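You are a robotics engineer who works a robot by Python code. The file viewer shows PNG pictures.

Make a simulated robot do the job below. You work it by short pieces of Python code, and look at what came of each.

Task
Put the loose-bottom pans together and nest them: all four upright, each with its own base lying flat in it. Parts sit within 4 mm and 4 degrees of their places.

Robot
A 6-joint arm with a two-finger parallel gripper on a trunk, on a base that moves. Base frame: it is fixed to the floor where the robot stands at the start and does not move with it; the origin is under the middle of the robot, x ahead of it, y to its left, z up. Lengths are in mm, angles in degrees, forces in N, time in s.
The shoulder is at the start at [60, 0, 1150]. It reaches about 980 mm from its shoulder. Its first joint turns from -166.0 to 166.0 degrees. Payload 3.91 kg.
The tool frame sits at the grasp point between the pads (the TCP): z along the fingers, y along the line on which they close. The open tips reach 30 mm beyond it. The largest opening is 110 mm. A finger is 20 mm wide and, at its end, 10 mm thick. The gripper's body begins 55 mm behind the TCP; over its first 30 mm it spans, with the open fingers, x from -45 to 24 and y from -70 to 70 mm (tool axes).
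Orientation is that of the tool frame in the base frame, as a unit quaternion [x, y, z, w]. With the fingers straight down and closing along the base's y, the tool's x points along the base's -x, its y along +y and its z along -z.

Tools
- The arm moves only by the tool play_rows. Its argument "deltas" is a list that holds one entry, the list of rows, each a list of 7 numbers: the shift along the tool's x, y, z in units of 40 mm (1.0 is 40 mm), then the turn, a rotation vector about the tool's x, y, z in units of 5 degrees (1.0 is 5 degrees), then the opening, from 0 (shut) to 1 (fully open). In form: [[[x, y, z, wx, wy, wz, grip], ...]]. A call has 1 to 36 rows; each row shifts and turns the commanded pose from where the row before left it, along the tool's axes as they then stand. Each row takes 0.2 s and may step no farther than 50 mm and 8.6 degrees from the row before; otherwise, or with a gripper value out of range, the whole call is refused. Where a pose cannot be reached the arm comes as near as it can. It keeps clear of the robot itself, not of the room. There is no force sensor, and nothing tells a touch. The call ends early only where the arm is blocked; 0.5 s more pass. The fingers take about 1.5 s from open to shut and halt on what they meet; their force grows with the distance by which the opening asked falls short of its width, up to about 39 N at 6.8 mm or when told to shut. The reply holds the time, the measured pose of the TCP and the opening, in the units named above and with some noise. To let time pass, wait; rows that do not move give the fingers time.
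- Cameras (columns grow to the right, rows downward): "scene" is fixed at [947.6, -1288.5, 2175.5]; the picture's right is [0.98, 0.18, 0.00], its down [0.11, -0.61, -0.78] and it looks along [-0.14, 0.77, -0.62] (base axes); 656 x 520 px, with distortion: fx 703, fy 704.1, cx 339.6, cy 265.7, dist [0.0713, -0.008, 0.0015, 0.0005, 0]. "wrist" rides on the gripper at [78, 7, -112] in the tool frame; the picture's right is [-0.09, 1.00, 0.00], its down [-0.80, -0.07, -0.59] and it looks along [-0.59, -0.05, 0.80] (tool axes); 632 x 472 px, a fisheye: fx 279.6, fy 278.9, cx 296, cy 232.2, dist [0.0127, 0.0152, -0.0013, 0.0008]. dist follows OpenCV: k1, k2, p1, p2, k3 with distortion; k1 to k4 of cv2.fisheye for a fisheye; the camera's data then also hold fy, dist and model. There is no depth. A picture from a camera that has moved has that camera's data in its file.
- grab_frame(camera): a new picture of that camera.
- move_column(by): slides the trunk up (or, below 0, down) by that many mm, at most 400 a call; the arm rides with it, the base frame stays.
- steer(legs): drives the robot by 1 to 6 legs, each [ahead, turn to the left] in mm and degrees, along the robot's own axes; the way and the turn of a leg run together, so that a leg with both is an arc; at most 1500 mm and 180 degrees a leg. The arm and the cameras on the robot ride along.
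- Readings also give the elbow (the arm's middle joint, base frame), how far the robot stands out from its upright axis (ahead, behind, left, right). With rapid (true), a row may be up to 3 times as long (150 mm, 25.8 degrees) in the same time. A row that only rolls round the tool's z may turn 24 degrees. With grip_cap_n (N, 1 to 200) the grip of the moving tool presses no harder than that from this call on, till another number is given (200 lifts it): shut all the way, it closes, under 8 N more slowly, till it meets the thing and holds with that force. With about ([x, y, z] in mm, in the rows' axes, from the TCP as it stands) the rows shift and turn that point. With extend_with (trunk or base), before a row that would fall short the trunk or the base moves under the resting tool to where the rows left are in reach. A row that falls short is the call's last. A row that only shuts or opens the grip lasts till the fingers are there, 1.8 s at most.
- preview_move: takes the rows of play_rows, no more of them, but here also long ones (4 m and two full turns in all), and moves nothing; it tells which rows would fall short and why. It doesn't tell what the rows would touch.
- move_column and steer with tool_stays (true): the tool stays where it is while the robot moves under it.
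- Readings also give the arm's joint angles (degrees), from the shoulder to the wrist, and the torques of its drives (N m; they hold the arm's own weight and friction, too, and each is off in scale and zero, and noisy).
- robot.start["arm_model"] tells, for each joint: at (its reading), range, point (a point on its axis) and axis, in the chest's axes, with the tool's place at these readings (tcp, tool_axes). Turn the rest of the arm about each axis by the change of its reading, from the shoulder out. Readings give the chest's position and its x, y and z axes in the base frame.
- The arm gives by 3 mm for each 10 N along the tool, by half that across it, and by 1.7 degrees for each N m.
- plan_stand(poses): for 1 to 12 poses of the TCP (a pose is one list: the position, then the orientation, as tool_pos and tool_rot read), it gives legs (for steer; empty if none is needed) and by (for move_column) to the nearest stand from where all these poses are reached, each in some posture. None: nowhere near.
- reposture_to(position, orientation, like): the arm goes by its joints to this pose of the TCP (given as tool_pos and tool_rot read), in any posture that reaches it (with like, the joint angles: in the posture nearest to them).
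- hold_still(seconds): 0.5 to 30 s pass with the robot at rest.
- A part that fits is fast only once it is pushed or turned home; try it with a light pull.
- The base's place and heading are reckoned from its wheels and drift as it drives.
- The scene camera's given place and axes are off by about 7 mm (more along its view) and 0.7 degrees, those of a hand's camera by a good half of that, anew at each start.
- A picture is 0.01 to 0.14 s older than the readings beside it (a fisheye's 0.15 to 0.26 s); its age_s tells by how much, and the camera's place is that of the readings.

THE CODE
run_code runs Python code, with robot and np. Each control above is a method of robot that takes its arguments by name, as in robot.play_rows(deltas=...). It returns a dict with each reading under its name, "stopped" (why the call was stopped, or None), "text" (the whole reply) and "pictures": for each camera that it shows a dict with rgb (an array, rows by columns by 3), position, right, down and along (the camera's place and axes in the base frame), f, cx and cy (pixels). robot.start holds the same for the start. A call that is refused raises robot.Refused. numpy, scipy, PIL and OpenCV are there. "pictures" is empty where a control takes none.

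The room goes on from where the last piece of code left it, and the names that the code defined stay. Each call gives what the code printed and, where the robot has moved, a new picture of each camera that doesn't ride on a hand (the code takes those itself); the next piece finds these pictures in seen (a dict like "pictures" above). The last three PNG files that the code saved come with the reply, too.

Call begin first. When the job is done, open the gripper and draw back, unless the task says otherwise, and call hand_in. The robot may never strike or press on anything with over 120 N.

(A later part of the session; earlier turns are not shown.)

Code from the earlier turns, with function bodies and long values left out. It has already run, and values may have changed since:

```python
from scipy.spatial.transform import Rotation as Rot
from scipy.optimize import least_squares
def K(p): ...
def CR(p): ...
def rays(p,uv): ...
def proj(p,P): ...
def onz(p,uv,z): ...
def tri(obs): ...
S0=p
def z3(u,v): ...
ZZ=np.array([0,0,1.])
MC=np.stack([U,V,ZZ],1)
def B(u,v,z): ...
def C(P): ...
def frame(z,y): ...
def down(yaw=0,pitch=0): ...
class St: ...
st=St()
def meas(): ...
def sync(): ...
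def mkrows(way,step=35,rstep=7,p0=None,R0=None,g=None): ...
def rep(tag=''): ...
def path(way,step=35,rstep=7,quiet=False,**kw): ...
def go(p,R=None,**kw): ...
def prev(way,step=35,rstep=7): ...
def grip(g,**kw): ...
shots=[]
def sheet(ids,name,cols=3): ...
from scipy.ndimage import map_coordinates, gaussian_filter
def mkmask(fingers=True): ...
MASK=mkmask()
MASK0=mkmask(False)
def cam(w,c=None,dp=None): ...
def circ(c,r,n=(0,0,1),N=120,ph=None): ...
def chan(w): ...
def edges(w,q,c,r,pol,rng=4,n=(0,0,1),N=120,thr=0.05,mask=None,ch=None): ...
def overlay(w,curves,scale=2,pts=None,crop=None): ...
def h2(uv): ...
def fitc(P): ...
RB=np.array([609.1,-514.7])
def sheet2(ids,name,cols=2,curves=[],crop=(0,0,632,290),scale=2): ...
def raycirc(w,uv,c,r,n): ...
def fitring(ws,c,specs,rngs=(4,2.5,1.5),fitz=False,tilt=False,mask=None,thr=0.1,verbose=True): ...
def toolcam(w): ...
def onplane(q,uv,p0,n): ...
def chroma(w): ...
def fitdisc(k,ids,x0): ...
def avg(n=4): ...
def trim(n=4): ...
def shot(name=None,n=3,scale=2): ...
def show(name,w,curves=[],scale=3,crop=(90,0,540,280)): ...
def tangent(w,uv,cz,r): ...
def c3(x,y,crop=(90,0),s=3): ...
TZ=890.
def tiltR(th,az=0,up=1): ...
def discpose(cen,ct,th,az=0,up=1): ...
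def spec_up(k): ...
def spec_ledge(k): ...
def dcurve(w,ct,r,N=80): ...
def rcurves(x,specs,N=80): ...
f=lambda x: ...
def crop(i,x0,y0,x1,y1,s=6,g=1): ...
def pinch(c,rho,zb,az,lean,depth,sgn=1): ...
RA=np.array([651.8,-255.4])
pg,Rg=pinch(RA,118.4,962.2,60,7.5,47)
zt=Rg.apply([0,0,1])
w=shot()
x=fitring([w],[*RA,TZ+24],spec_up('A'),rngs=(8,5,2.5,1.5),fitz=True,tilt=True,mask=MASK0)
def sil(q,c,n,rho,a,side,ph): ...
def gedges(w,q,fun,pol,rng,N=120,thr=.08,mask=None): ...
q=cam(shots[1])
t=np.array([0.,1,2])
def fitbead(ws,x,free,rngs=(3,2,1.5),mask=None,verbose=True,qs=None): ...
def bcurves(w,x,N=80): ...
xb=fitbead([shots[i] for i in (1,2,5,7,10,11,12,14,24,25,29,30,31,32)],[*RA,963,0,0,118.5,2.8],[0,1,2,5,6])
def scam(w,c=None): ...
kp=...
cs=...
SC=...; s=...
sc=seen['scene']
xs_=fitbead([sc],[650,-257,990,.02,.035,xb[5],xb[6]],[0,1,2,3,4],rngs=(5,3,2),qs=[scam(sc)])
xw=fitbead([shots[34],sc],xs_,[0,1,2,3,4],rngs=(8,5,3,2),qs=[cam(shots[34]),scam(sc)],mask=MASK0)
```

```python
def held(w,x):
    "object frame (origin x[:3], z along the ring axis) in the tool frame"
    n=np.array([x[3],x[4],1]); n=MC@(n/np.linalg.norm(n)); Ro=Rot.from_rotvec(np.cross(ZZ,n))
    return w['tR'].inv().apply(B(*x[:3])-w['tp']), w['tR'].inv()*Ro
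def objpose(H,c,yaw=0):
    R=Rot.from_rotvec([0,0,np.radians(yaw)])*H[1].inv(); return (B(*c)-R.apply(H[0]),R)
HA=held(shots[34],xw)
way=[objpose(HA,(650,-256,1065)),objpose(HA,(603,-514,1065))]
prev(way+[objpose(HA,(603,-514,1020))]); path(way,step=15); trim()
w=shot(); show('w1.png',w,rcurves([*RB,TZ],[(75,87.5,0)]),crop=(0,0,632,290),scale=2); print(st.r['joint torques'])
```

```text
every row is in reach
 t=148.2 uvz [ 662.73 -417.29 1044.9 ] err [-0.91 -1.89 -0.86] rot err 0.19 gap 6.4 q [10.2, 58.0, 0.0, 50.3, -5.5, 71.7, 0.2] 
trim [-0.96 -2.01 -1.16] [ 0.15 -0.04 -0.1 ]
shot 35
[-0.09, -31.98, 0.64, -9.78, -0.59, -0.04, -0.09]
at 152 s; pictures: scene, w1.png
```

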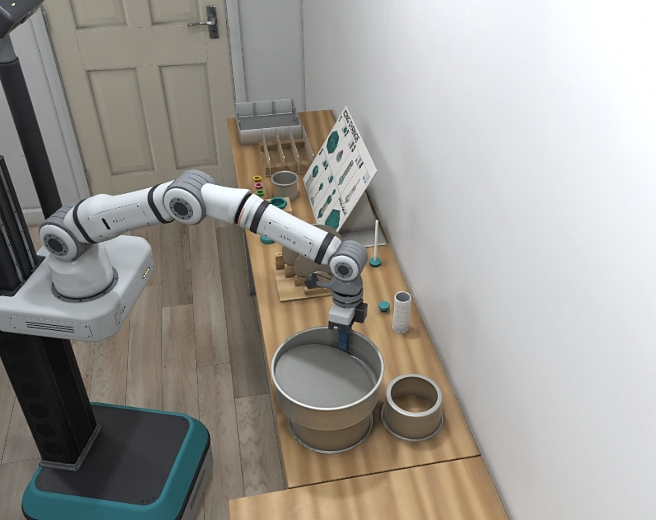

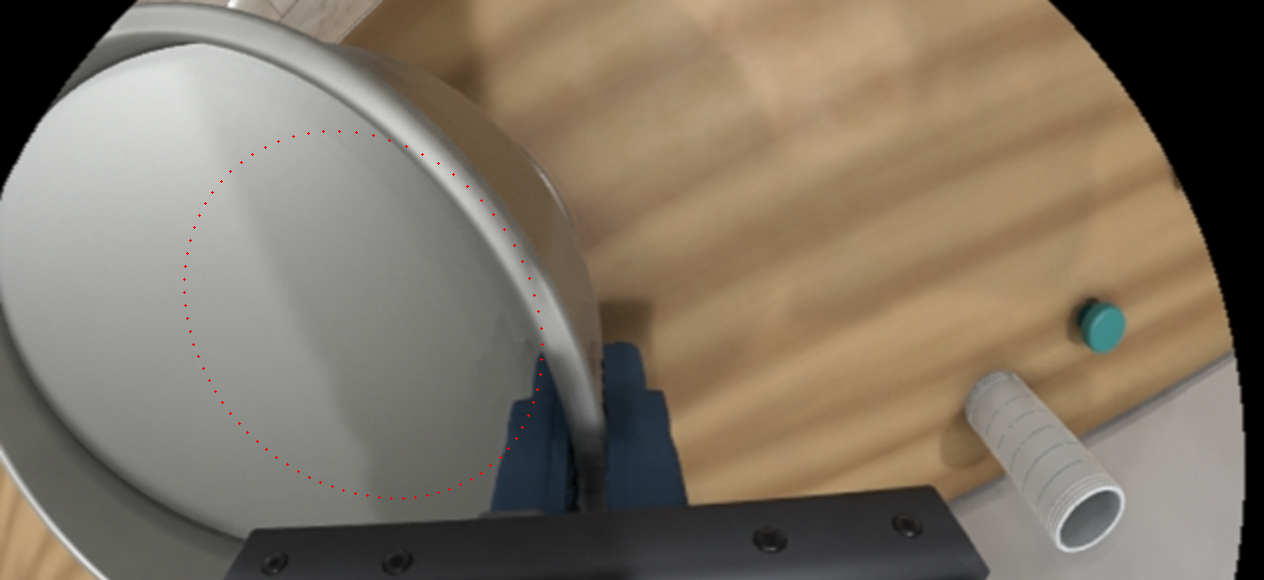

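```python
go(*objpose(HA,(603,-514,1043)),step=6); ids=[]
for z in (1037,1033,1029,1025):
    go(*objpose(HA,(603,-514,z)),step=2); shot(n=1); ids.append(len(shots)-1); print(st.r['joint torques'])
sheet2(ids,'w1.png',2,crop=(0,0,400,290))
```

```text
t=153.5 uvz [ 663.12 -416.04 1022.9 ] err [-0.53 -0.64 -0.86] rot err 0.24 gap 6.4 q [10.0, 59.0, 0.0, 51.7, -5.6, 69.4, 0.6] 
 t=154.3 uvz [ 664.59 -413.93 1019.8 ] err [0.94 1.47 2.04] rot err 0.62 gap 6.4 q [9.8, 59.0, 0.0, 52.3, -6.1, 68.1, 1.0] 
shot 36
[0.31, -28.49, 0.54, -8.48, -0.4, 0.25, -0.09]
 t=155.6 uvz [ 663.74 -413.06 1013.9 ] err [0.1  2.33 0.14] rot err 0.62 gap 6.3 q [9.8, 59.3, 0.0, 52.5, -6.1, 67.7, 1.2] 
shot 37
[0.16, -28.41, 0.77, -8.22, -0.4, 0.22, -0.1]
 t=156.7 uvz [ 663.36 -413.23 1010.5 ] err [-0.29  2.16  0.74] rot err 0.52 gap 6.4 q [9.8, 59.6, 0.0, 52.7, -6.1, 67.3, 1.2] 
shot 38
[0.32, -27.72, 0.62, -7.86, -0.47, 0.04, -0.11]
 t=158.0 uvz [ 663.76 -412.21 1004.4 ] err [ 0.11  3.19 -1.36] rot err 0.34 gap 6.3 q [9.8, 60.2, 0.0, 52.3, -6.0, 67.8, 1.3] 
shot 39
[0.17, -31.12, 0.64, -8.85, -0.38, -0.34, -0.2]
at 158 s; pictures: scene, w1.png
```

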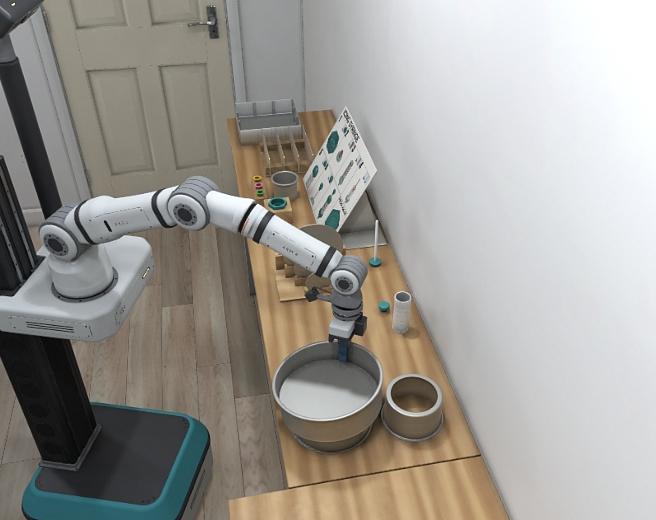

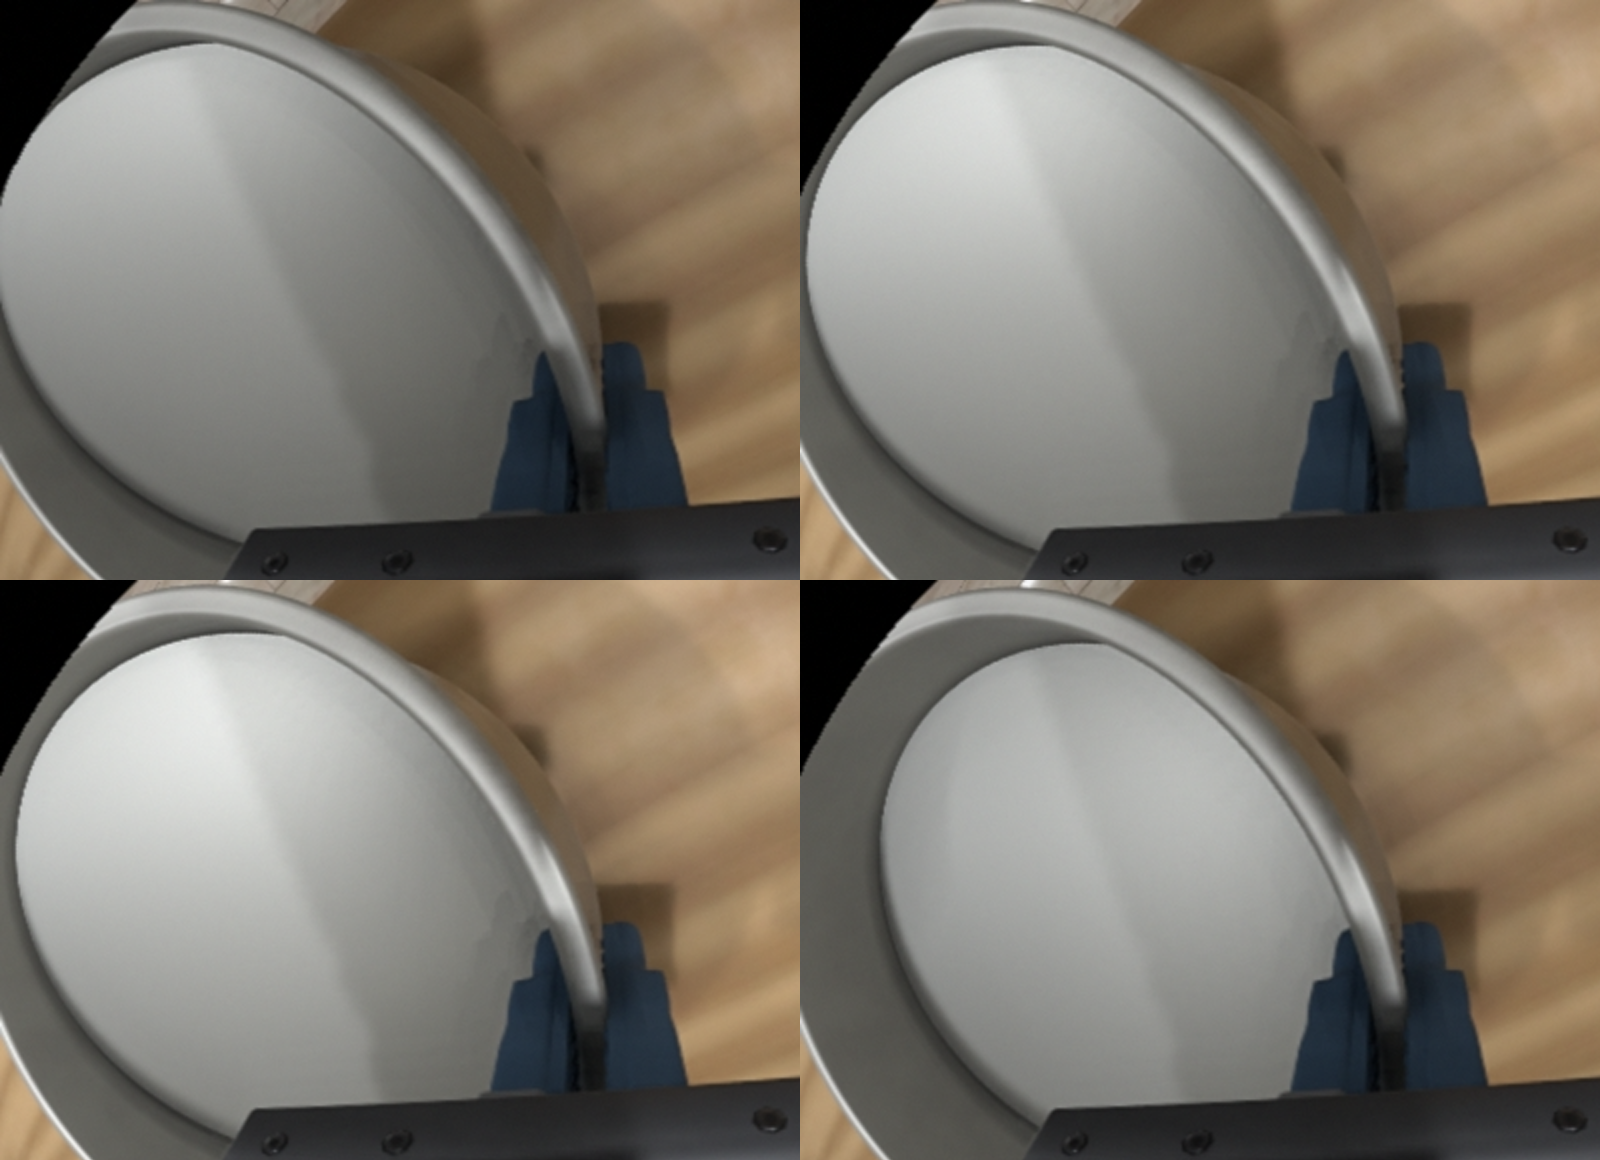

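```python
go(*objpose(HA,(603,-514,1045)),step=3); go(*objpose(HA,(603,-514,1070)),step=8)
go(*objpose(HA,(650,-256,1070)),step=15); go(*objpose(HA,(652,-255,995)),step=10)
w=shot(); sc=robot.grab_frame(camera='scene')['pictures']['scene']
xs_=fitbead([sc],[652,-255,995,0,0,118.3,2.43],[0,1,2,3,4],rngs=(5,3,2),qs=[scam(sc)])
xw=fitbead([w,sc],xs_,[0,1,2,3,4],rngs=(8,5,3,2),qs=[cam(w),scam(sc)],mask=MASK0)
show('w1.png',w,bcurves(w,xw),crop=(0,0,632,290),scale=2); rep()
```

```text
t=160.2 uvz [ 663.08 -413.66 1025.5 ] err [-0.57  1.73 -0.26] rot err 0.40 gap 6.3 q [9.9, 59.1, 0.0, 51.3, -5.8, 69.9, 0.8] 
 t=161.3 uvz [ 663.6  -413.44 1050.4 ] err [-0.05  1.96 -0.36] rot err 0.22 gap 6.3 q [10.0, 57.8, 0.0, 50.1, -5.5, 72.3, 0.4] 
 t=165.5 uvz [ 709.65 -155.88 1048.8 ] err [-1.    1.51 -1.96] rot err 0.22 gap 6.4 q [-11.3, 48.8, 0.0, 67.6, -5.3, 65.6, 22.3] 
 t=167.4 uvz [ 712.09 -154.04  976.1 ] err [-0.56  2.35  0.34] rot err 0.22 gap 6.4 q [-11.5, 54.3, 0.0, 69.2, -5.7, 58.5, 23.2] 
shot 40
bead [ 653.04 -251.76  990.37] tilt [-6.16  3.42] [118.3    2.43] n 204 med 0.21
bead [ 651.87 -253.47  992.65] tilt [-5.69  3.75] [118.3    2.43] n 280 med 0.34
 t=168.9 uvz [ 712.09 -154.04  976.4 ] err [-0.56  2.35  0.64] rot err 0.22 gap 6.4 q [-11.5, 54.3, 0.0, 69.2, -5.7, 58.5, 23.2]
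at 169 s; pictures: scene, w1.png
```

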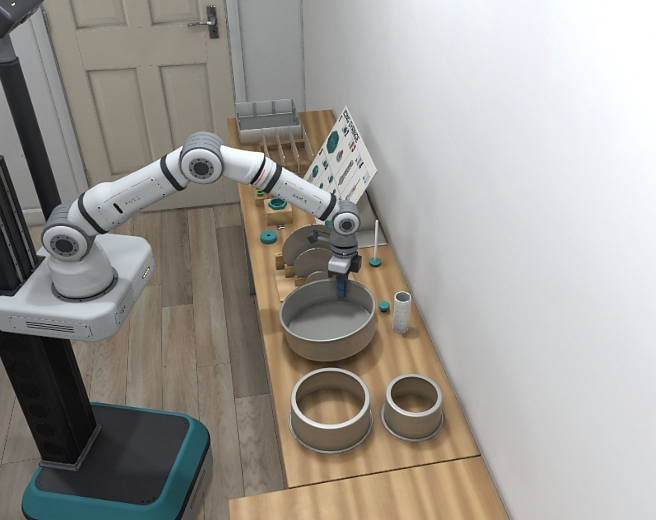

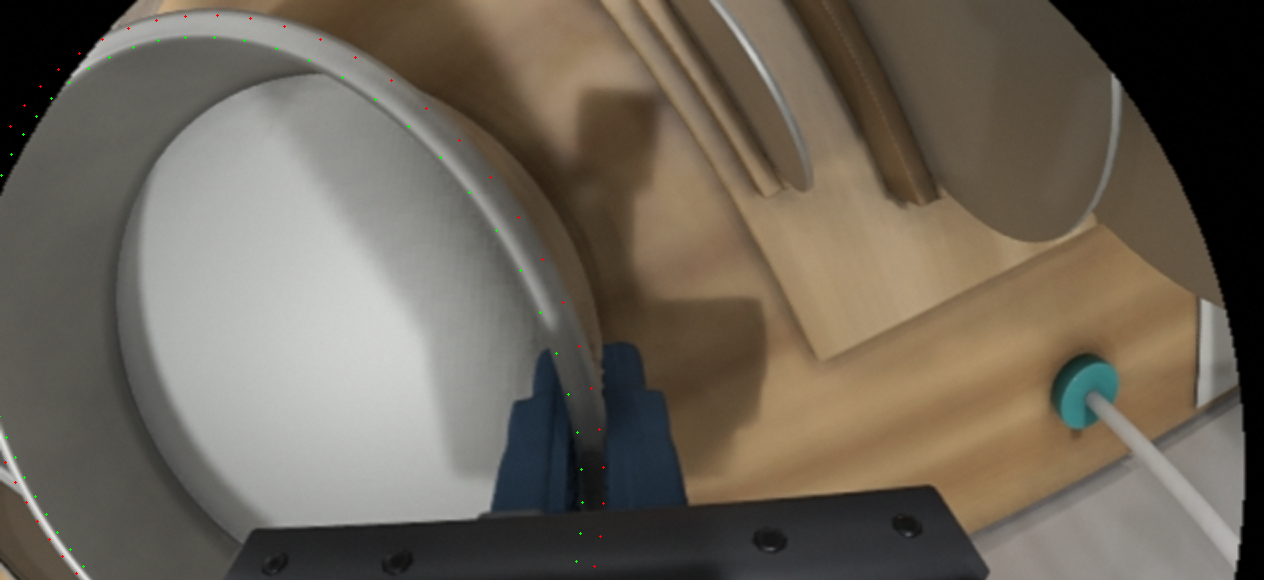

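```python
HA=held(w,xw)
go(*objpose(HA,(652,-255,990)),step=5,rstep=2); go(*objpose(HA,(652,-255,975)),step=5); trim()
w=shot(); sc=robot.grab_frame(camera='scene')['pictures']['scene']
xw=fitbead([w,sc],[652,-255,975,0,0,118.3,2.43],[0,1,2,3,4],rngs=(5,3,2),qs=[cam(w),scam(sc)],mask=MASK0)
for z in (969,966,964):
    go(*objpose(HA,(652,-255,z)),step=2); print(st.r['joint torques'])
grip(0.25); zt=st.R.apply([0,0,1]); go(st.p-zt*70,step=12); st.g=1
path([(B(650,-255,1110),down(0,-12))]); w2=shot()
x=fitbead([w2],[652,-255,965,0,0,118.3,2.43],[0,1,2])
show('w1.png',w2,rcurves([x[0],x[1],TZ],[(5,111.3,0)],N=40))
```

```text
t=170.1 uvz [ 712.33 -151.78  972.9 ] err [ 1.72  2.75 -1.46] rot err 0.21 gap 6.4 q [-10.8, 57.8, 0.0, 62.5, -2.3, 68.0, 20.0] 
 t=171.1 uvz [ 711.2  -152.19  958.6 ] err [ 0.59  2.33 -0.76] rot err 0.19 gap 6.4 q [-10.8, 58.8, 0.0, 62.9, -2.3, 66.5, 20.1] 
trim [ 0.36  2.31 -0.26] [0.14 0.01 0.13]
shot 41
bead [ 652.14 -255.3   977.83] tilt [-0.34 -0.02] [118.3    2.43] n 282 med 0.18
 t=176.3 uvz [ 709.76 -153.13  953.3 ] err [-0.85  1.39 -0.06] rot err 0.19 gap 6.4 q [-10.7, 59.2, 0.0, 63.1, -2.5, 65.8, 20.1] 
[0.21, -31.42, 0.57, -8.5, -0.45, 0.36, -0.06]
 t=177.2 uvz [ 711.33 -155.15  950.7 ] err [ 0.72 -0.62  0.34] rot err 0.19 gap 6.4 q [-10.6, 59.4, 0.0, 63.1, -2.5, 65.6, 20.0] 
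[-0.66, -31.4, 0.59, -8.33, -0.43, 0.33, 0.02]
 t=177.8 uvz [ 710.75 -154.7   948.7 ] err [ 0.14 -0.18  0.34] rot err 0.19 gap 6.4 q [-10.7, 59.6, 0.0, 63.1, -2.7, 65.4, 20.2] 
[-0.22, -31.31, 0.63, -8.53, -0.31, 0.32, -0.04]
grip t=178.8 uvz [ 709.83 -154.88  949.6 ] err [-0.79 -0.35  1.24] rot err 0.19 gap 27.6 q [-10.7, 59.6, 0.0, 63.0, -2.6, 65.5, 20.1] 
 t=180.8 uvz [ 720.01 -153.28 1019.3 ] err [-0.82  0.4   1.7 ] rot err 0.19 gap 27.6 q [-10.9, 56.3, 0.0, 58.2, -2.5, 73.7, 20.0] 
 t=182.4 uvz [ 650.25 -254.83 1110.7 ] err [0.25 0.17 0.7 ] rot err 0.21 gap 110.0 q [-1.3, 46.4, 0.0, 62.8, -4.3, 81.9, -19.0] 
shot 42
bead [ 652.72 -255.1   964.75] tilt [0. 0.] [118.3    2.43] n 154 med 0.19
at 184 s; pictures: scene, w1.png
```

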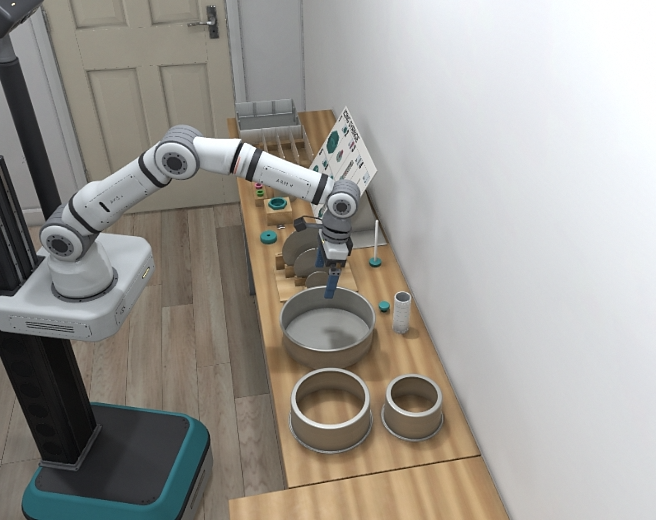

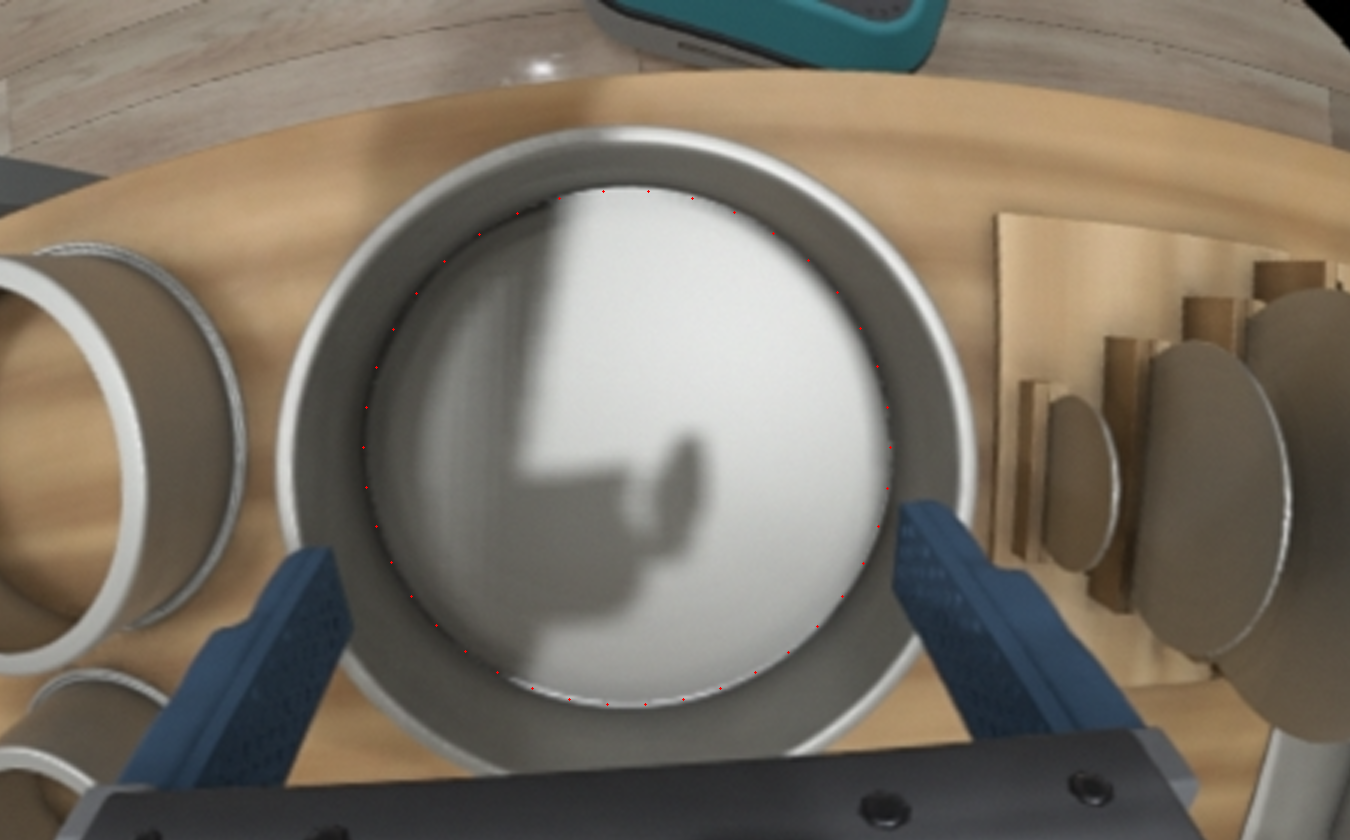

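```python
RA=np.array([652.4,-255.1])
def spec_dn(k):
    d=25.3*'BCD'.index(k); return [(74.7,88.05-d,-1),(75.6,77.3-d,+1)]
path([(B(590,-500,1090),down(0,0))]); w1=shot()
xB=fitring([w1],[*RB,TZ],spec_dn('B'),fitz=True)
path([(B(580,-520,1090),down(-90,0))]); w2=shot()
xB=fitring([w2],[*RB,TZ],spec_dn('B'),fitz=True); xB=fitring([w1,w2],[*RB,TZ],spec_dn('B'),fitz=True)
RB=xB[:2].copy()
show('w1.png',w2,rcurves(xB,spec_dn('B'))+[np.array([B(490,v,TZ) for v in range(-660,-300,10)])],crop=(0,0,632,290),scale=2)
pg,Rg=pinch(RB,82.5,964,180,-2.7,32,sgn=-1); zt=Rg.apply([0,0,1])
dest=np.array([556,-490.])
prev([(pg-zt*60,Rg),(pg,Rg),(pg+B(*(dest-RB),10),Rg)])
for up in (1,-1):
    Rh=tiltR(0,0,up); print(robot.plan_stand(poses=[list(B(456,-490,929))+list(Rh.as_quat())])['text'])
```

```text
t=186.0 uvz [ 591.41 -500.61 1087.6 ] err [ 1.41 -0.61 -2.4 ] rot err 0.12 gap 110.0 q [20.4, 55.1, 0.0, 49.2, -0.1, 75.6, -41.8] 
shot 43
ring [ 609.49 -515.75  890.64] tilt [0. 0.] n 221 med 0.22
 t=190.5 uvz [ 580.78 -519.53 1090.4 ] err [0.78 0.47 0.4 ] rot err 0.26 gap 110.0 q [22.1, 56.3, 0.0, 46.5, -0.2, 77.2, 46.7] 
shot 44
ring [ 610.3  -514.64  890.68] tilt [0. 0.] n 215 med 0.25
ring [ 609.98 -515.36  890.  ] tilt [0. 0.] n 437 med 0.37
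every row is in reach
legs: []
by: 0.0
legs: []
by: 0.0
at 192 s; pictures: scene, w1.png
```

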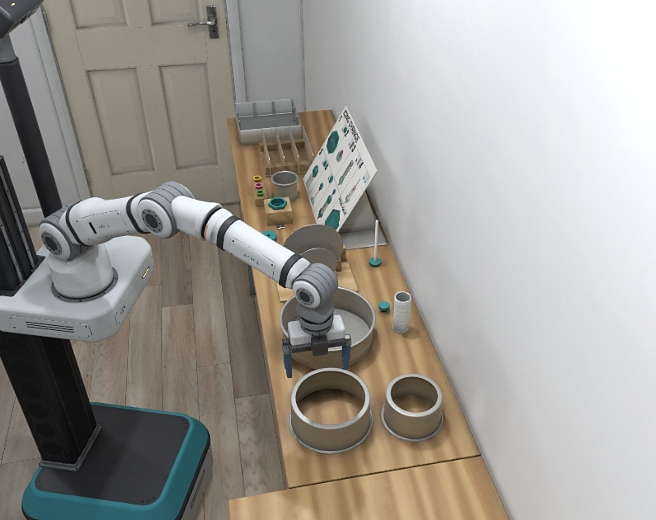

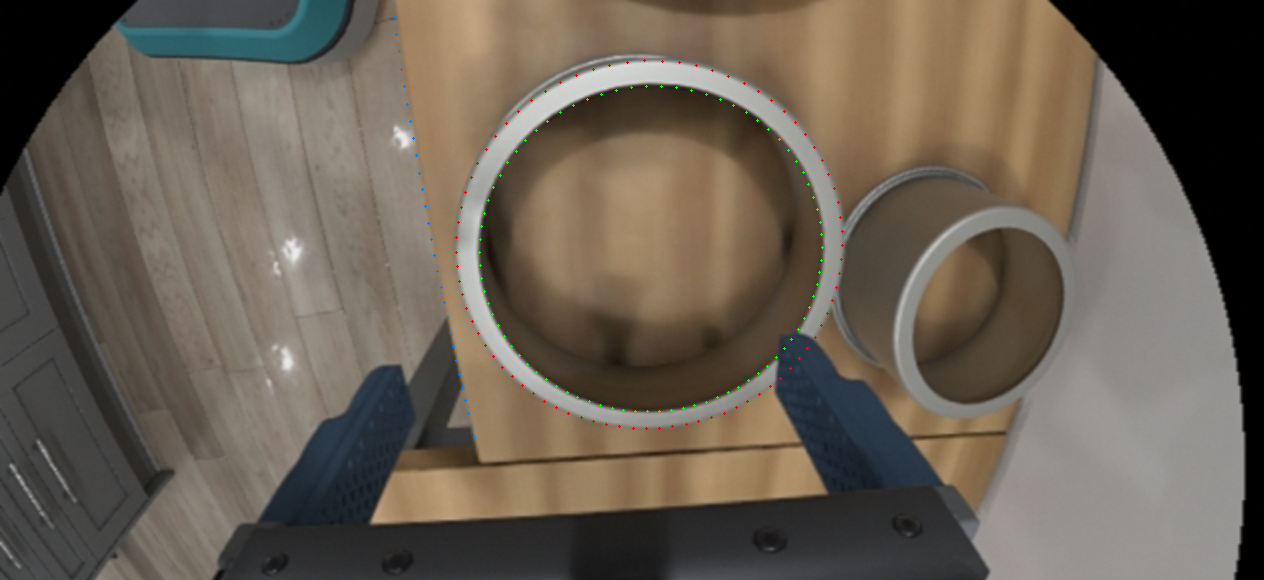

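```python
st.g=0.35
path([(pg-zt*60,Rg)]); grip(0.35); go(pg,Rg,step=10); grip(0.0)
go(pg+ZZ*12,Rg,step=4); w=shot()
sc=robot.grab_frame(camera='scene')['pictures']['scene']
cam0=cam
def cam(w,c=None,dp=None): return cam0(w,c,dp) if w['model']=='fisheye' else scam(w)
x=fitring([sc],[*RB,TZ+12],spec_dn('B'),fitz=True,tilt=True)
x=fitring([w,sc],x,spec_dn('B'),fitz=True,tilt=True,mask=MASK0)
show('w1.png',w,rcurves(x,spec_dn('B')),crop=(0,0,632,290),scale=2)
```

```text
t=193.2 uvz [ 529.02 -517.29 1023.6 ] err [-1.19 -1.93  1.66] rot err 0.41 gap 38.9 q [24.3, 53.0, 0.0, 63.7, -2.1, 64.8, 45.1] 
grip t=193.4 uvz [ 529.1  -517.11 1023.6 ] err [-1.12 -1.75  1.66] rot err 0.41 gap 38.9 q [24.3, 53.0, 0.0, 63.7, -2.1, 64.9, 45.2] 
 t=195.0 uvz [ 528.36 -515.42  961.4 ] err [ 0.97 -0.06 -0.6 ] rot err 0.27 gap 38.9 q [24.4, 57.1, 0.0, 65.7, -2.2, 58.8, 45.4] 
grip t=196.0 uvz [ 528.51 -515.59  960.9 ] err [ 1.12 -0.23 -1.1 ] rot err 0.27 gap 12.4 q [24.3, 57.2, 0.0, 65.6, -2.2, 58.8, 45.3] 
 t=197.0 uvz [ 527.24 -516.38  974.2 ] err [-0.15 -1.02  0.2 ] rot err 0.18 gap 12.4 q [24.2, 56.3, 0.0, 65.1, -2.5, 60.5, 45.6] 
shot 45
ring [ 610.69 -517.19  905.08] tilt [ 0.11 -0.17] n 187 med 0.13
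ring [ 611.59 -515.07  903.17] tilt [ 0.06 -0.4 ] n 295 med 0.17
at 198 s; pictures: scene, w1.png
```

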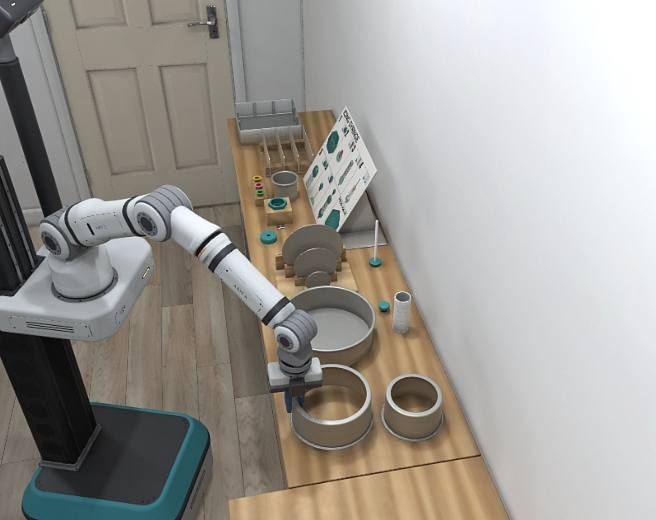

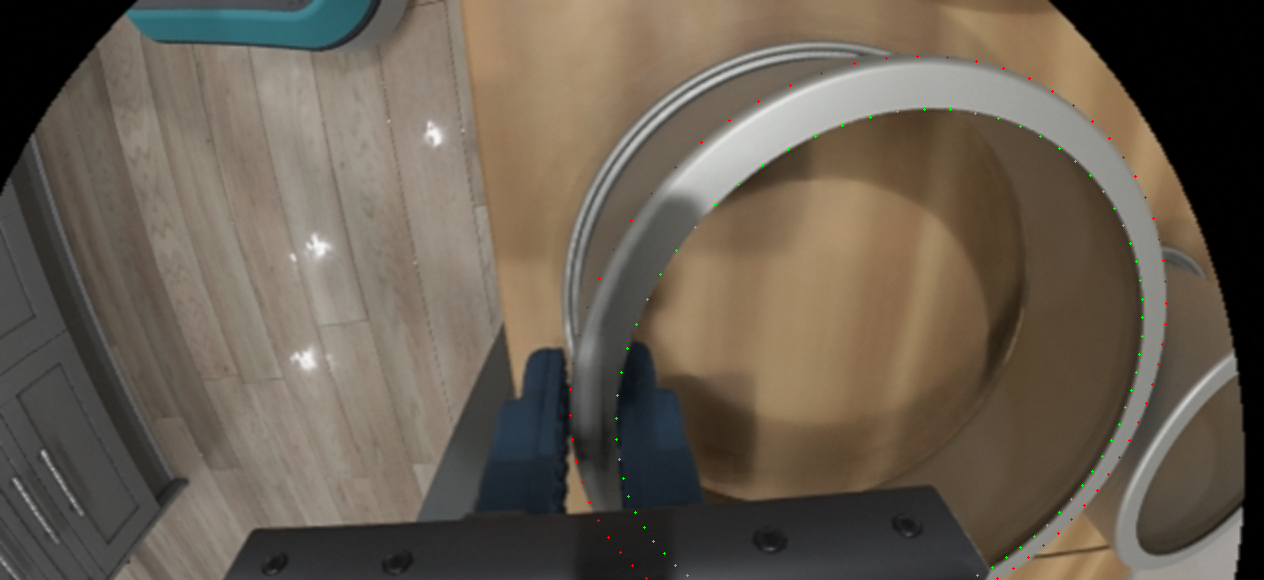

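```python
d=B(*(dest-x[:2]),0)
go(pg+d+ZZ*12,Rg,step=8); go(pg+d-ZZ*0.5,Rg,step=3); grip(0.3); go(st.p-zt*70,step=12); st.g=1
path([(B(530,-490,1090),down(-90,0))]); w2=shot()
xB=fitring([w2],[*dest,TZ],spec_dn('B'),fitz=True); RB=xB[:2].copy()
show('w1.png',w2,rcurves(xB,spec_dn('B'))+[np.array([B(490,v,TZ) for v in range(-660,-300,10)])],crop=(0,0,632,290),scale=2)
am=robot.start['arm_model']; JP=np.array(am['point']); JA=np.array(am['axis']); Q0=np.array(am['at']); JR=np.array(am['range'])
def fk(q,r=None):
    r=r or st.r; R=np.eye(3); t=np.zeros(3); pts=[]
    for i in range(7):
        pts.append(R@JP[i]+t)
        if i==2: continue
        Ri=Rot.from_rotvec(JA[i]/np.linalg.norm(JA[i])*np.radians(q[i]-Q0[i])).as_matrix(); t=t+R@(JP[i]-Ri@JP[i]); R=R@Ri
    Mx=np.array(r['chest axes']).T; c=np.array(r['chest position'])
    return c+Mx@(R@np.array(am['tcp'])+t), Rot.from_matrix(Mx@R@np.array(am['tool_axes']).T), [c+Mx@p for p in pts]
def ik(p,R,q0,r=None):
    idx=[0,1,3,4,5,6]
    def f(y):
        q=np.zeros(7); q[idx]=y; a,b,_=fk(q,r); return np.r_[a-p,300*(R.inv()*b).as_rotvec()]
    s=least_squares(f,np.array(q0)[idx],method='lm'); q=np.zeros(7); q[idx]=s.x; return q,np.abs(s.fun).max()
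def trace(way,r=None,q0=None,p0=None,R0=None,verbose=True):
    q=np.array(st.r['joint angles']) if q0 is None else q0; p0=st.p if p0 is None else p0; R0=st.R if R0 is None else R0; worst=1e9; mx=0
    for p1,R1 in way:
        _,poses=mkrows([(p1,R1)],35,7,p0,R0); m=1e9; dq=0
        for p,R in poses:
            q2,e=ik(p,R,q,r); dq=max(dq,np.abs(q2-q).max()); q=q2; mm=np.delete(np.minimum(q-JR[:,0],JR[:,1]-q),2).min(); m=min(m,mm if e<1 else -99)
        if verbose: print(C(p1).round(0),q.round(0),'margin %.0f dq %.0f'%(m,dq),'wrist',C(fk(q,r)[2][5]).round(0))
        p0,R0=p1,R1; worst=min(worst,m); mx=max(mx,dq)
    return q,worst,mx
print(fk(st.r['joint angles'])[0],st.r['tool_pos'])
v=RB[1]
flip=[(B(400,v,1090),tiltR(45,0,1)),(B(390,v,1000),tiltR(0,0,1)),(B(390,v,929),tiltR(0,0,1)),(B(456,v,929),tiltR(0,0,1)),(B(456,v,1150),tiltR(0,0,1)),(B(560,v,1230),down(-90)),(B(560,v,1230),down(0)),(B(560,v,1230),down(90)),(B(456,v,1150),tiltR(0,0,-1)),(B(456,v,929),tiltR(0,0,-1)),(B(390,v,929),tiltR(0,0,-1))]
trace(flip); prev(flip[:5]);
```

```text
t=200.5 uvz [ 472.59 -491.1   973.7 ] err [ 0.79 -0.81 -0.3 ] rot err 0.18 gap 12.4 q [26.3, 48.6, 0.0, 81.2, -2.8, 52.1, 44.0] 
 t=201.8 uvz [ 472.39 -491.88  963.1 ] err [ 0.59 -1.59  1.6 ] rot err 0.17 gap 12.4 q [26.3, 49.5, 0.0, 81.4, -2.8, 50.8, 44.1] 
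grip t=202.6 uvz [ 472.49 -491.91  963.  ] err [ 0.69 -1.63  1.5 ] rot err 0.17 gap 33.4 q [26.3, 49.4, 0.0, 81.5, -2.7, 50.8, 44.0] 
 t=204.3 uvz [ 474.96 -489.98 1032.  ] err [-0.14  0.3   0.58] rot err 0.17 gap 33.4 q [26.1, 43.9, 0.0, 79.8, -2.5, 58.0, 43.8] 
 t=205.3 uvz [ 528.88 -488.88 1090.9 ] err [-1.12  1.12  0.9 ] rot err 0.23 gap 100.8 q [23.3, 44.7, 0.0, 68.5, 0.0, 66.6, 45.3] 
shot 46
ring [ 557.6  -490.68  890.57] tilt [0. 0.] n 218 med 0.29
[ 670.46 -262.89 1090.24] [670.5, -262.2, 1091.0]
[ 400. -491. 1090.] [ 46.  29.   0. 108.  67.  45. -28.] margin 39 dq 13 wrist [ 255. -491. 1235.]
[ 390. -491. 1000.] [ 53.  55.   0. 109. 105.  86. -75.] margin 29 dq 11 wrist [ 185. -491. 1000.]
[ 390. -491.  929.] [ 53.  65.   0. 104. 105.  87. -79.] margin 28 dq 3 wrist [ 185. -491.  929.]
[ 456. -491.  929.] [ 46.  66.   0. 100. 112.  85. -77.] margin 29 dq 4 wrist [ 251. -491.  929.]
[ 456. -491. 1150.] [ 46.  38.   0. 109. 109.  78. -59.] margin 31 dq 4 wrist [ 251. -491. 1150.]
[ 560. -491. 1230.] [ 46.  38.   0. 109. 109.  78. -59.] margin -99 dq 0 wrist [ 251. -491. 1150.]
[ 560. -491. 1230.] [ 22.  47.   0.  43.   0.  90. -43.] margin -99 dq 109 wrist [ 560. -491. 1435.]
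[ 560. -491. 1230.] [  22.   47.    0.   43.    0.   90. -133.] margin 25 dq 7 wrist [ 560. -491. 1435.]
[ 456. -491. 1150.] [  46.   38.    0.  109.  109.   78. -239.] margin -67 dq 13 wrist [ 251. -491. 1150.]
[ 456. -491.  929.] [  46.   66.    0.  100.  112.   85. -257.] margin -85 dq 4 wrist [ 251. -491.  929.]
[ 390. -491.  929.] [  53.   65.    0.  104.  105.   87. -259.] margin -87 dq 4 wrist [ 185. -491.  929.]
every row is in reach
at 207 s; pictures: scene, w1.png
```

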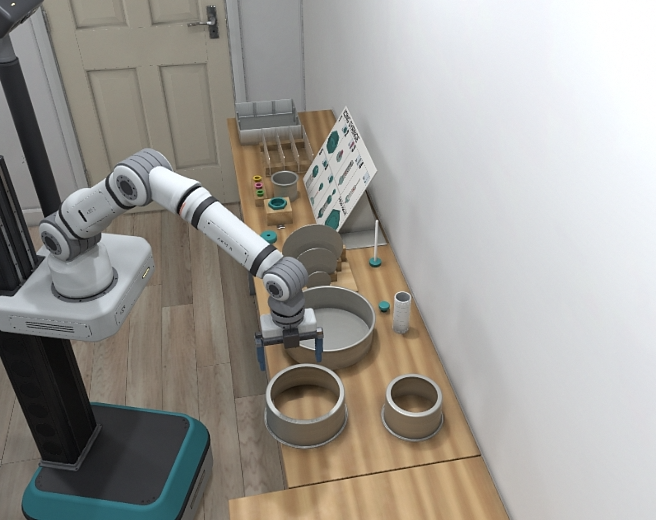

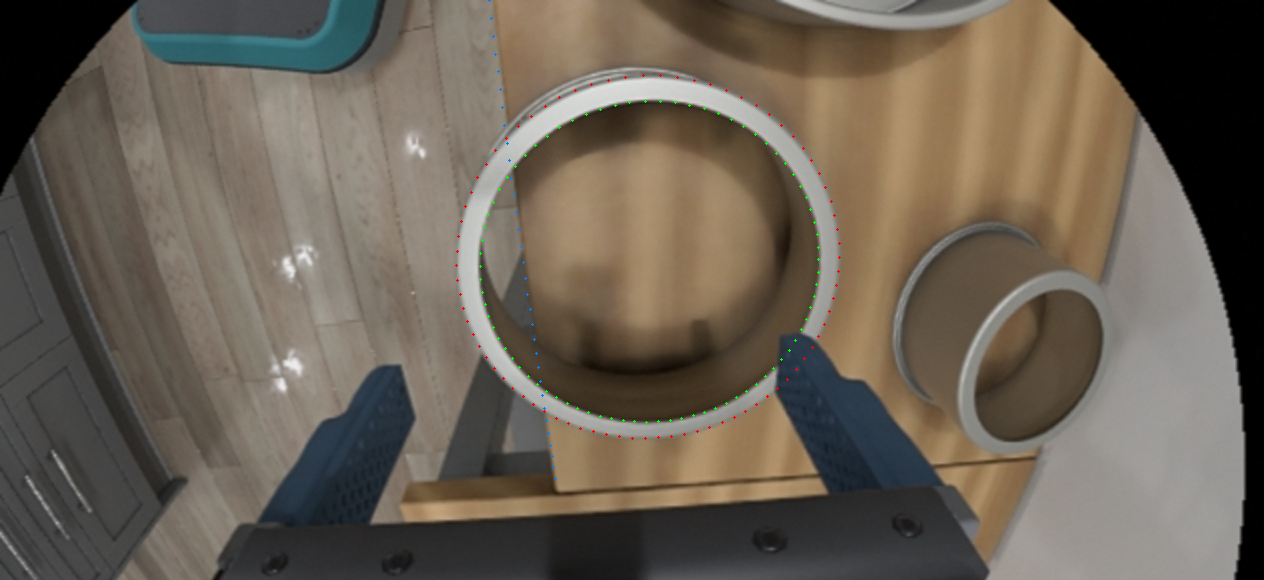

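```python
def ik(p,R,q0,r=None):
    idx=[0,1,3,4,5,6]; q=np.array(q0,float)
    def f(q): a,b,_=fk(q,r); return np.r_[a-p,300*(R.inv()*b).as_rotvec()]
    for _ in range(25):
        e=f(q)
        if np.abs(e).max()<.05: break
        J=np.stack([(f(q+np.eye(7)[i]*.01)-e)/.01 for i in idx],1); d=-np.linalg.solve(J.T@J+1e-3*np.eye(6),J.T@e)
        q[idx]+=d*min(1,15/np.abs(d).max())
    return q,np.abs(f(q)).max()
def rollR(th,roll): return tiltR(th,0,1)*Rot.from_rotvec([0,0,np.radians(roll)])
def flipway(v,sg):
    return [(B(456,v,1120),rollR(0,0)),(B(490,v,1200),rollR(45,0)),(B(510,v,1220),rollR(65,sg*45)),(B(510,v,1220),rollR(70,sg*90)),(B(510,v,1220),rollR(60,sg*135)),(B(490,v,1200),rollR(35,sg*180)),(B(456,v,1120),rollR(0,sg*180)),(B(456,v,950),rollR(0,sg*180))]
appr=[(B(400,v,1090),tiltR(45,0,1)),(B(390,v,1000),tiltR(0,0,1)),(B(390,v,929.5),tiltR(0,0,1))]
trace(appr+[(B(456,v,929),tiltR(0,0,1))]+flipway(v,1))
path(appr); trim(); w=shot()
show('w1.png',w,rcurves(xB,spec_dn('B'))+[np.array([B(490,v_,TZ) for v_ in range(-660,-300,10)])],crop=(0,0,632,290),scale=2)
```

```text
[ 400. -491. 1090.] [ 46.  29.   0. 108.  67.  45. -28.] margin 39 dq 13 wrist [ 255. -491. 1235.]
[ 390. -491. 1000.] [ 53.  55.   0. 109. 105.  86. -75.] margin 29 dq 11 wrist [ 185. -491. 1000.]
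[ 390. -491.  930.] [ 53.  65.   0. 104. 105.  87. -79.] margin 28 dq 3 wrist [ 185. -491.  930.]
[ 456. -491.  929.] [ 46.  66.   0. 100. 112.  85. -77.] margin 29 dq 4 wrist [ 251. -491.  929.]
[ 456. -491. 1120.] [ 46.  41.   0. 109. 110.  79. -63.] margin 31 dq 4 wrist [ 251. -491. 1120.]
[ 490. -491. 1200.] [37. 26.  0. 93. 54. 48. -2.] margin 38 dq 12 wrist [ 345. -491. 1345.]
[ 510. -491. 1220.] [31. 30.  0. 78. 23. 59. 74.] margin 55 dq 10 wrist [ 423. -491. 1406.]
[ 510. -491. 1220.] [ 29.  31.   0.  74.  17.  63. 123.] margin 49 dq 7 wrist [ 440. -491. 1413.]
[ 510. -491. 1220.] [ 32.  28.   0.  81.  29.  55. 158.] margin 14 dq 5 wrist [ 407. -491. 1397.]
[ 490. -491. 1200.] [ 39.  26.   0.  98.  71.  49. 163.] margin 9 dq 6 wrist [ 322. -491. 1318.]
[ 456. -491. 1120.] [ 46.  41.   0. 109. 110.  79. 117.] margin 22 dq 13 wrist [ 251. -491. 1120.]
[ 456. -491.  950.] [ 46.  63.   0. 102. 112.  84. 104.] margin 31 dq 4 wrist [ 251. -491.  950.]
 t=210.6 uvz [ 389.64 -490.38  928.7 ] err [-0.36  0.3  -0.8 ] rot err 0.17 gap 110.0 q [53.2, 64.9, 0.0, 104.1, 105.0, 87.2, -79.5] 
trim [-0.22  0.25 -0.45] [-0.11  0.02  0.03]
shot 47
at 215 s; pictures: scene, w1.png
```

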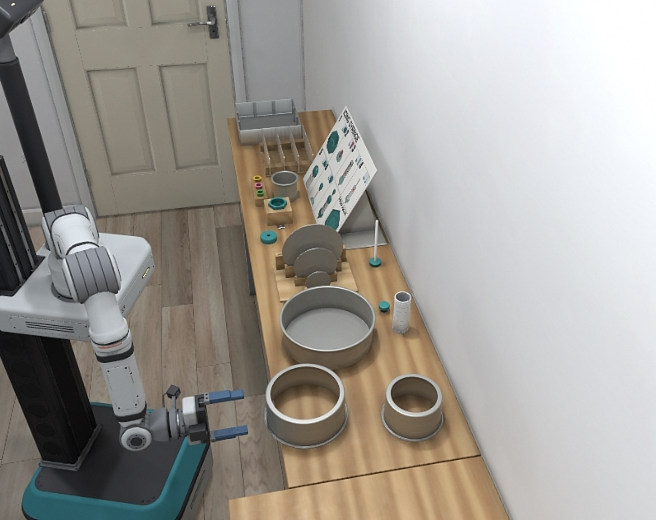

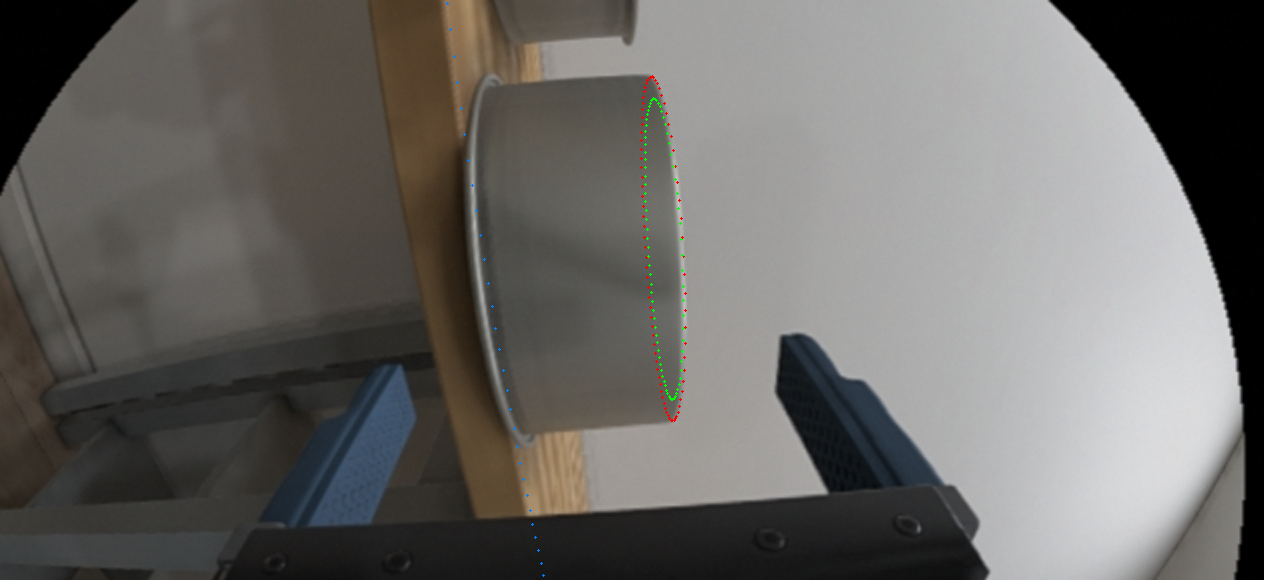

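```python
go(B(445,v,929),step=10); go(B(456,v,929),step=4); trim(); w=shot(); show('w1.png',w,crop=(0,0,632,290),scale=2)
grip(0.78); grip(0.0,grip_cap_n=15); p_,R_=avg(2); print(C(p_),st.r['finger_gap']); grip(0.0,grip_cap_n=200)
go(B(456,v,960),step=4); w=shot(); show('w2.png',w,crop=(0,0,632,290),scale=2); rep(); print(st.r['joint torques'])
```

```text
t=216.3 uvz [ 445.72 -490.88  931.  ] err [ 0.72 -0.2   2.  ] rot err 0.13 gap 110.0 q [47.1, 65.6, 0.0, 100.7, 110.8, 85.0, -77.2] 
 t=217.4 uvz [ 457.14 -490.52  930.7 ] err [1.14 0.16 1.7 ] rot err 0.12 gap 110.0 q [46.0, 65.7, 0.0, 99.9, 111.8, 84.5, -76.7] 
trim [1.48 0.14 1.35] [-0.11  0.02  0.03]
shot 48
grip t=222.2 uvz [ 454.3  -490.91  929.3 ] err [-1.7  -0.23  0.3 ] rot err 0.42 gap 85.9 q [46.2, 66.0, 0.0, 99.8, 111.7, 84.6, -76.3] 
grip t=223.4 uvz [ 454.54 -491.11  929.  ] err [-1.46 -0.43  0.  ] rot err 0.22 gap 75.5 q [46.2, 66.0, 0.0, 99.7, 111.7, 84.6, -76.7] 
[ 454.54 -491.11  929.05] 75.5
grip t=224.9 uvz [ 454.64 -491.15  929.5 ] err [-1.36 -0.47  0.5 ] rot err 0.20 gap 75.8 q [46.2, 65.9, 0.0, 99.7, 111.6, 84.5, -76.7] 
 t=227.0 uvz [ 456.71 -492.71  959.5 ] err [ 0.71 -2.03 -0.5 ] rot err 0.28 gap 75.8 q [46.1, 61.9, 0.0, 102.2, 111.7, 84.0, -74.9] 
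shot 49
 t=228.5 uvz [ 456.89 -492.78  959.7 ] err [ 0.89 -2.1  -0.3 ] rot err 0.28 gap 75.8 q [46.1, 61.9, 0.0, 102.1, 111.7, 84.0, -74.9] 
[-0.25, -25.85, 0.66, -4.24, 0.46, 1.7, -0.08]
at 228 s; pictures: scene, w1.png, w2.png
```

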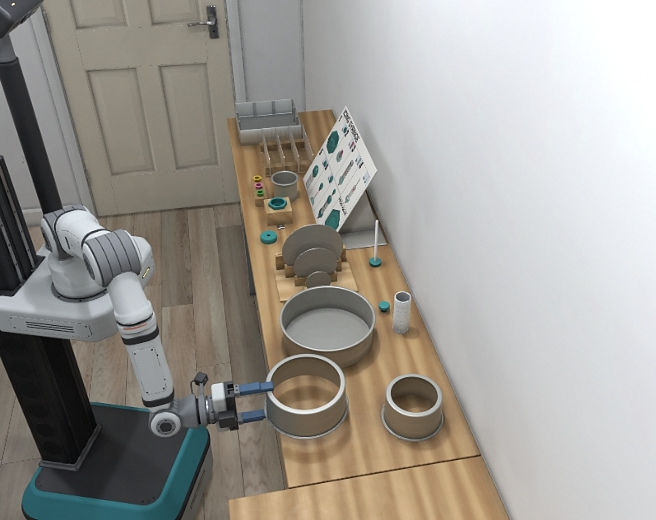

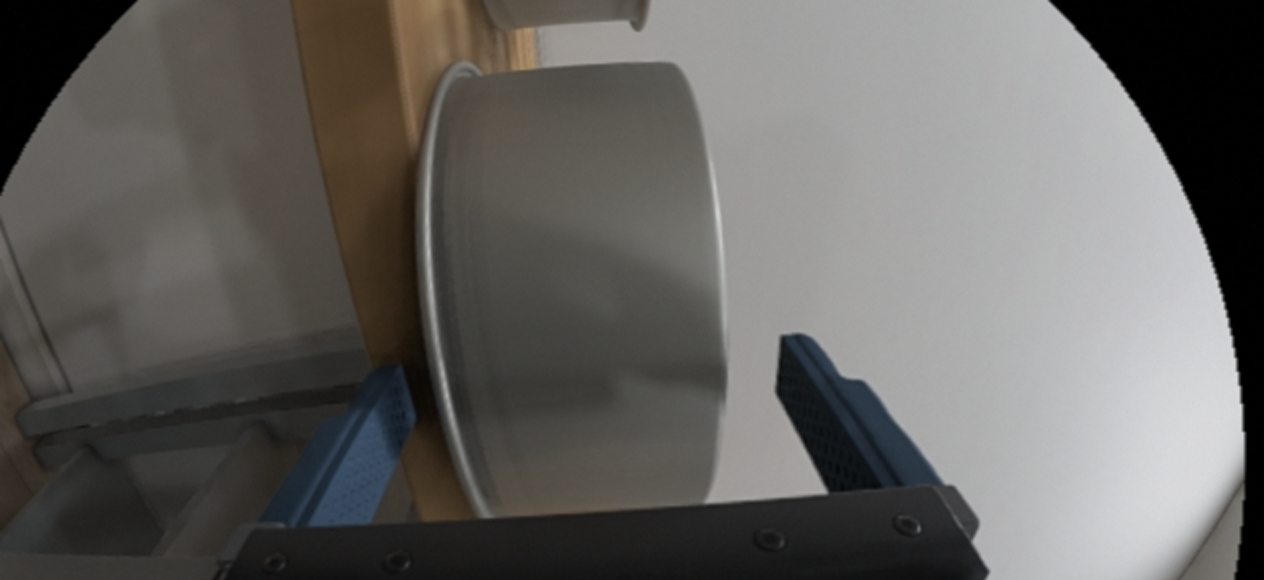

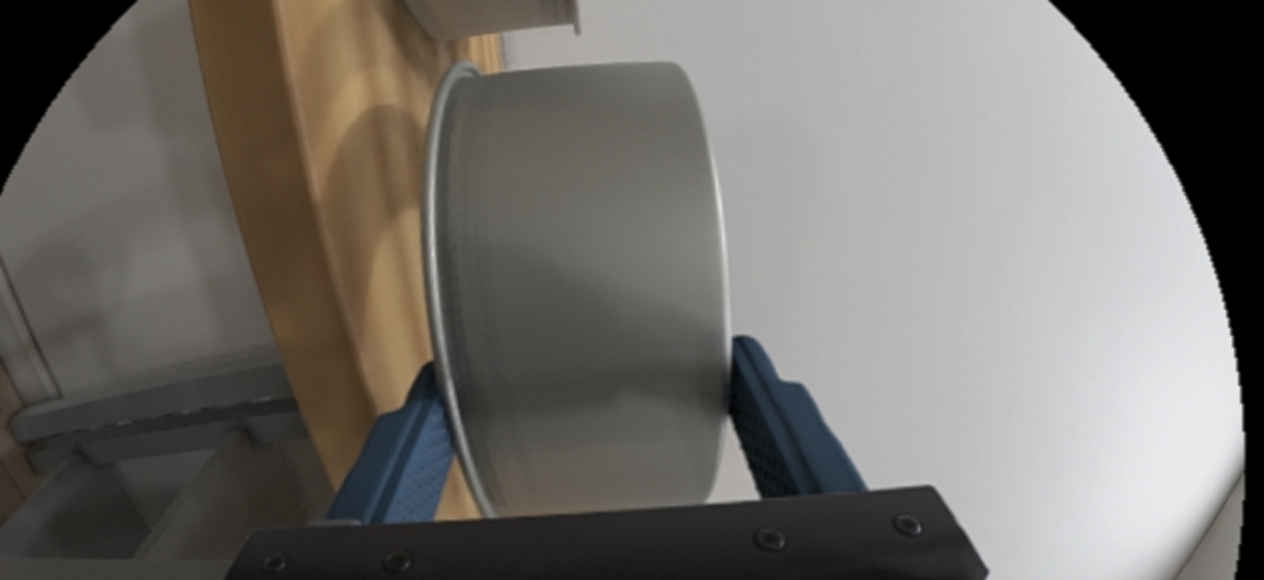

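```python
fw=flipway(v,1)
path(fw[:4],step=20,rstep=4); w=shot(n=1); rep(); i0=len(shots)-1
path(fw[4:7],step=20,rstep=4); w=shot(n=1); rep()
sheet2([49,i0,i0+1],'w1.png',1)
```

```text
t=238.2 uvz [ 508.72 -492.37 1219.  ] err [-1.28 -1.69 -1.  ] rot err 0.23 gap 75.8 q [29.5, 31.2, 0.0, 73.9, 17.3, 63.1, 123.0] 
shot 50
 t=238.7 uvz [ 508.72 -492.37 1218.8 ] err [-1.28 -1.69 -1.2 ] rot err 0.14 gap 75.8 q [29.5, 31.2, 0.0, 74.0, 17.3, 63.0, 122.9] 
 t=246.0 uvz [ 453.64 -491.51 1120.3 ] err [-2.36 -0.83  0.3 ] rot err 0.37 gap 75.8 q [46.2, 41.6, 0.0, 109.0, 109.7, 79.0, 117.7] 
shot 51
 t=246.5 uvz [ 453.65 -491.19 1120.6 ] err [-2.35 -0.51  0.6 ] rot err 0.33 gap 75.8 q [46.2, 41.5, 0.0, 109.2, 109.8, 79.0, 117.7]
at 246 s; pictures: scene, w1.png
```

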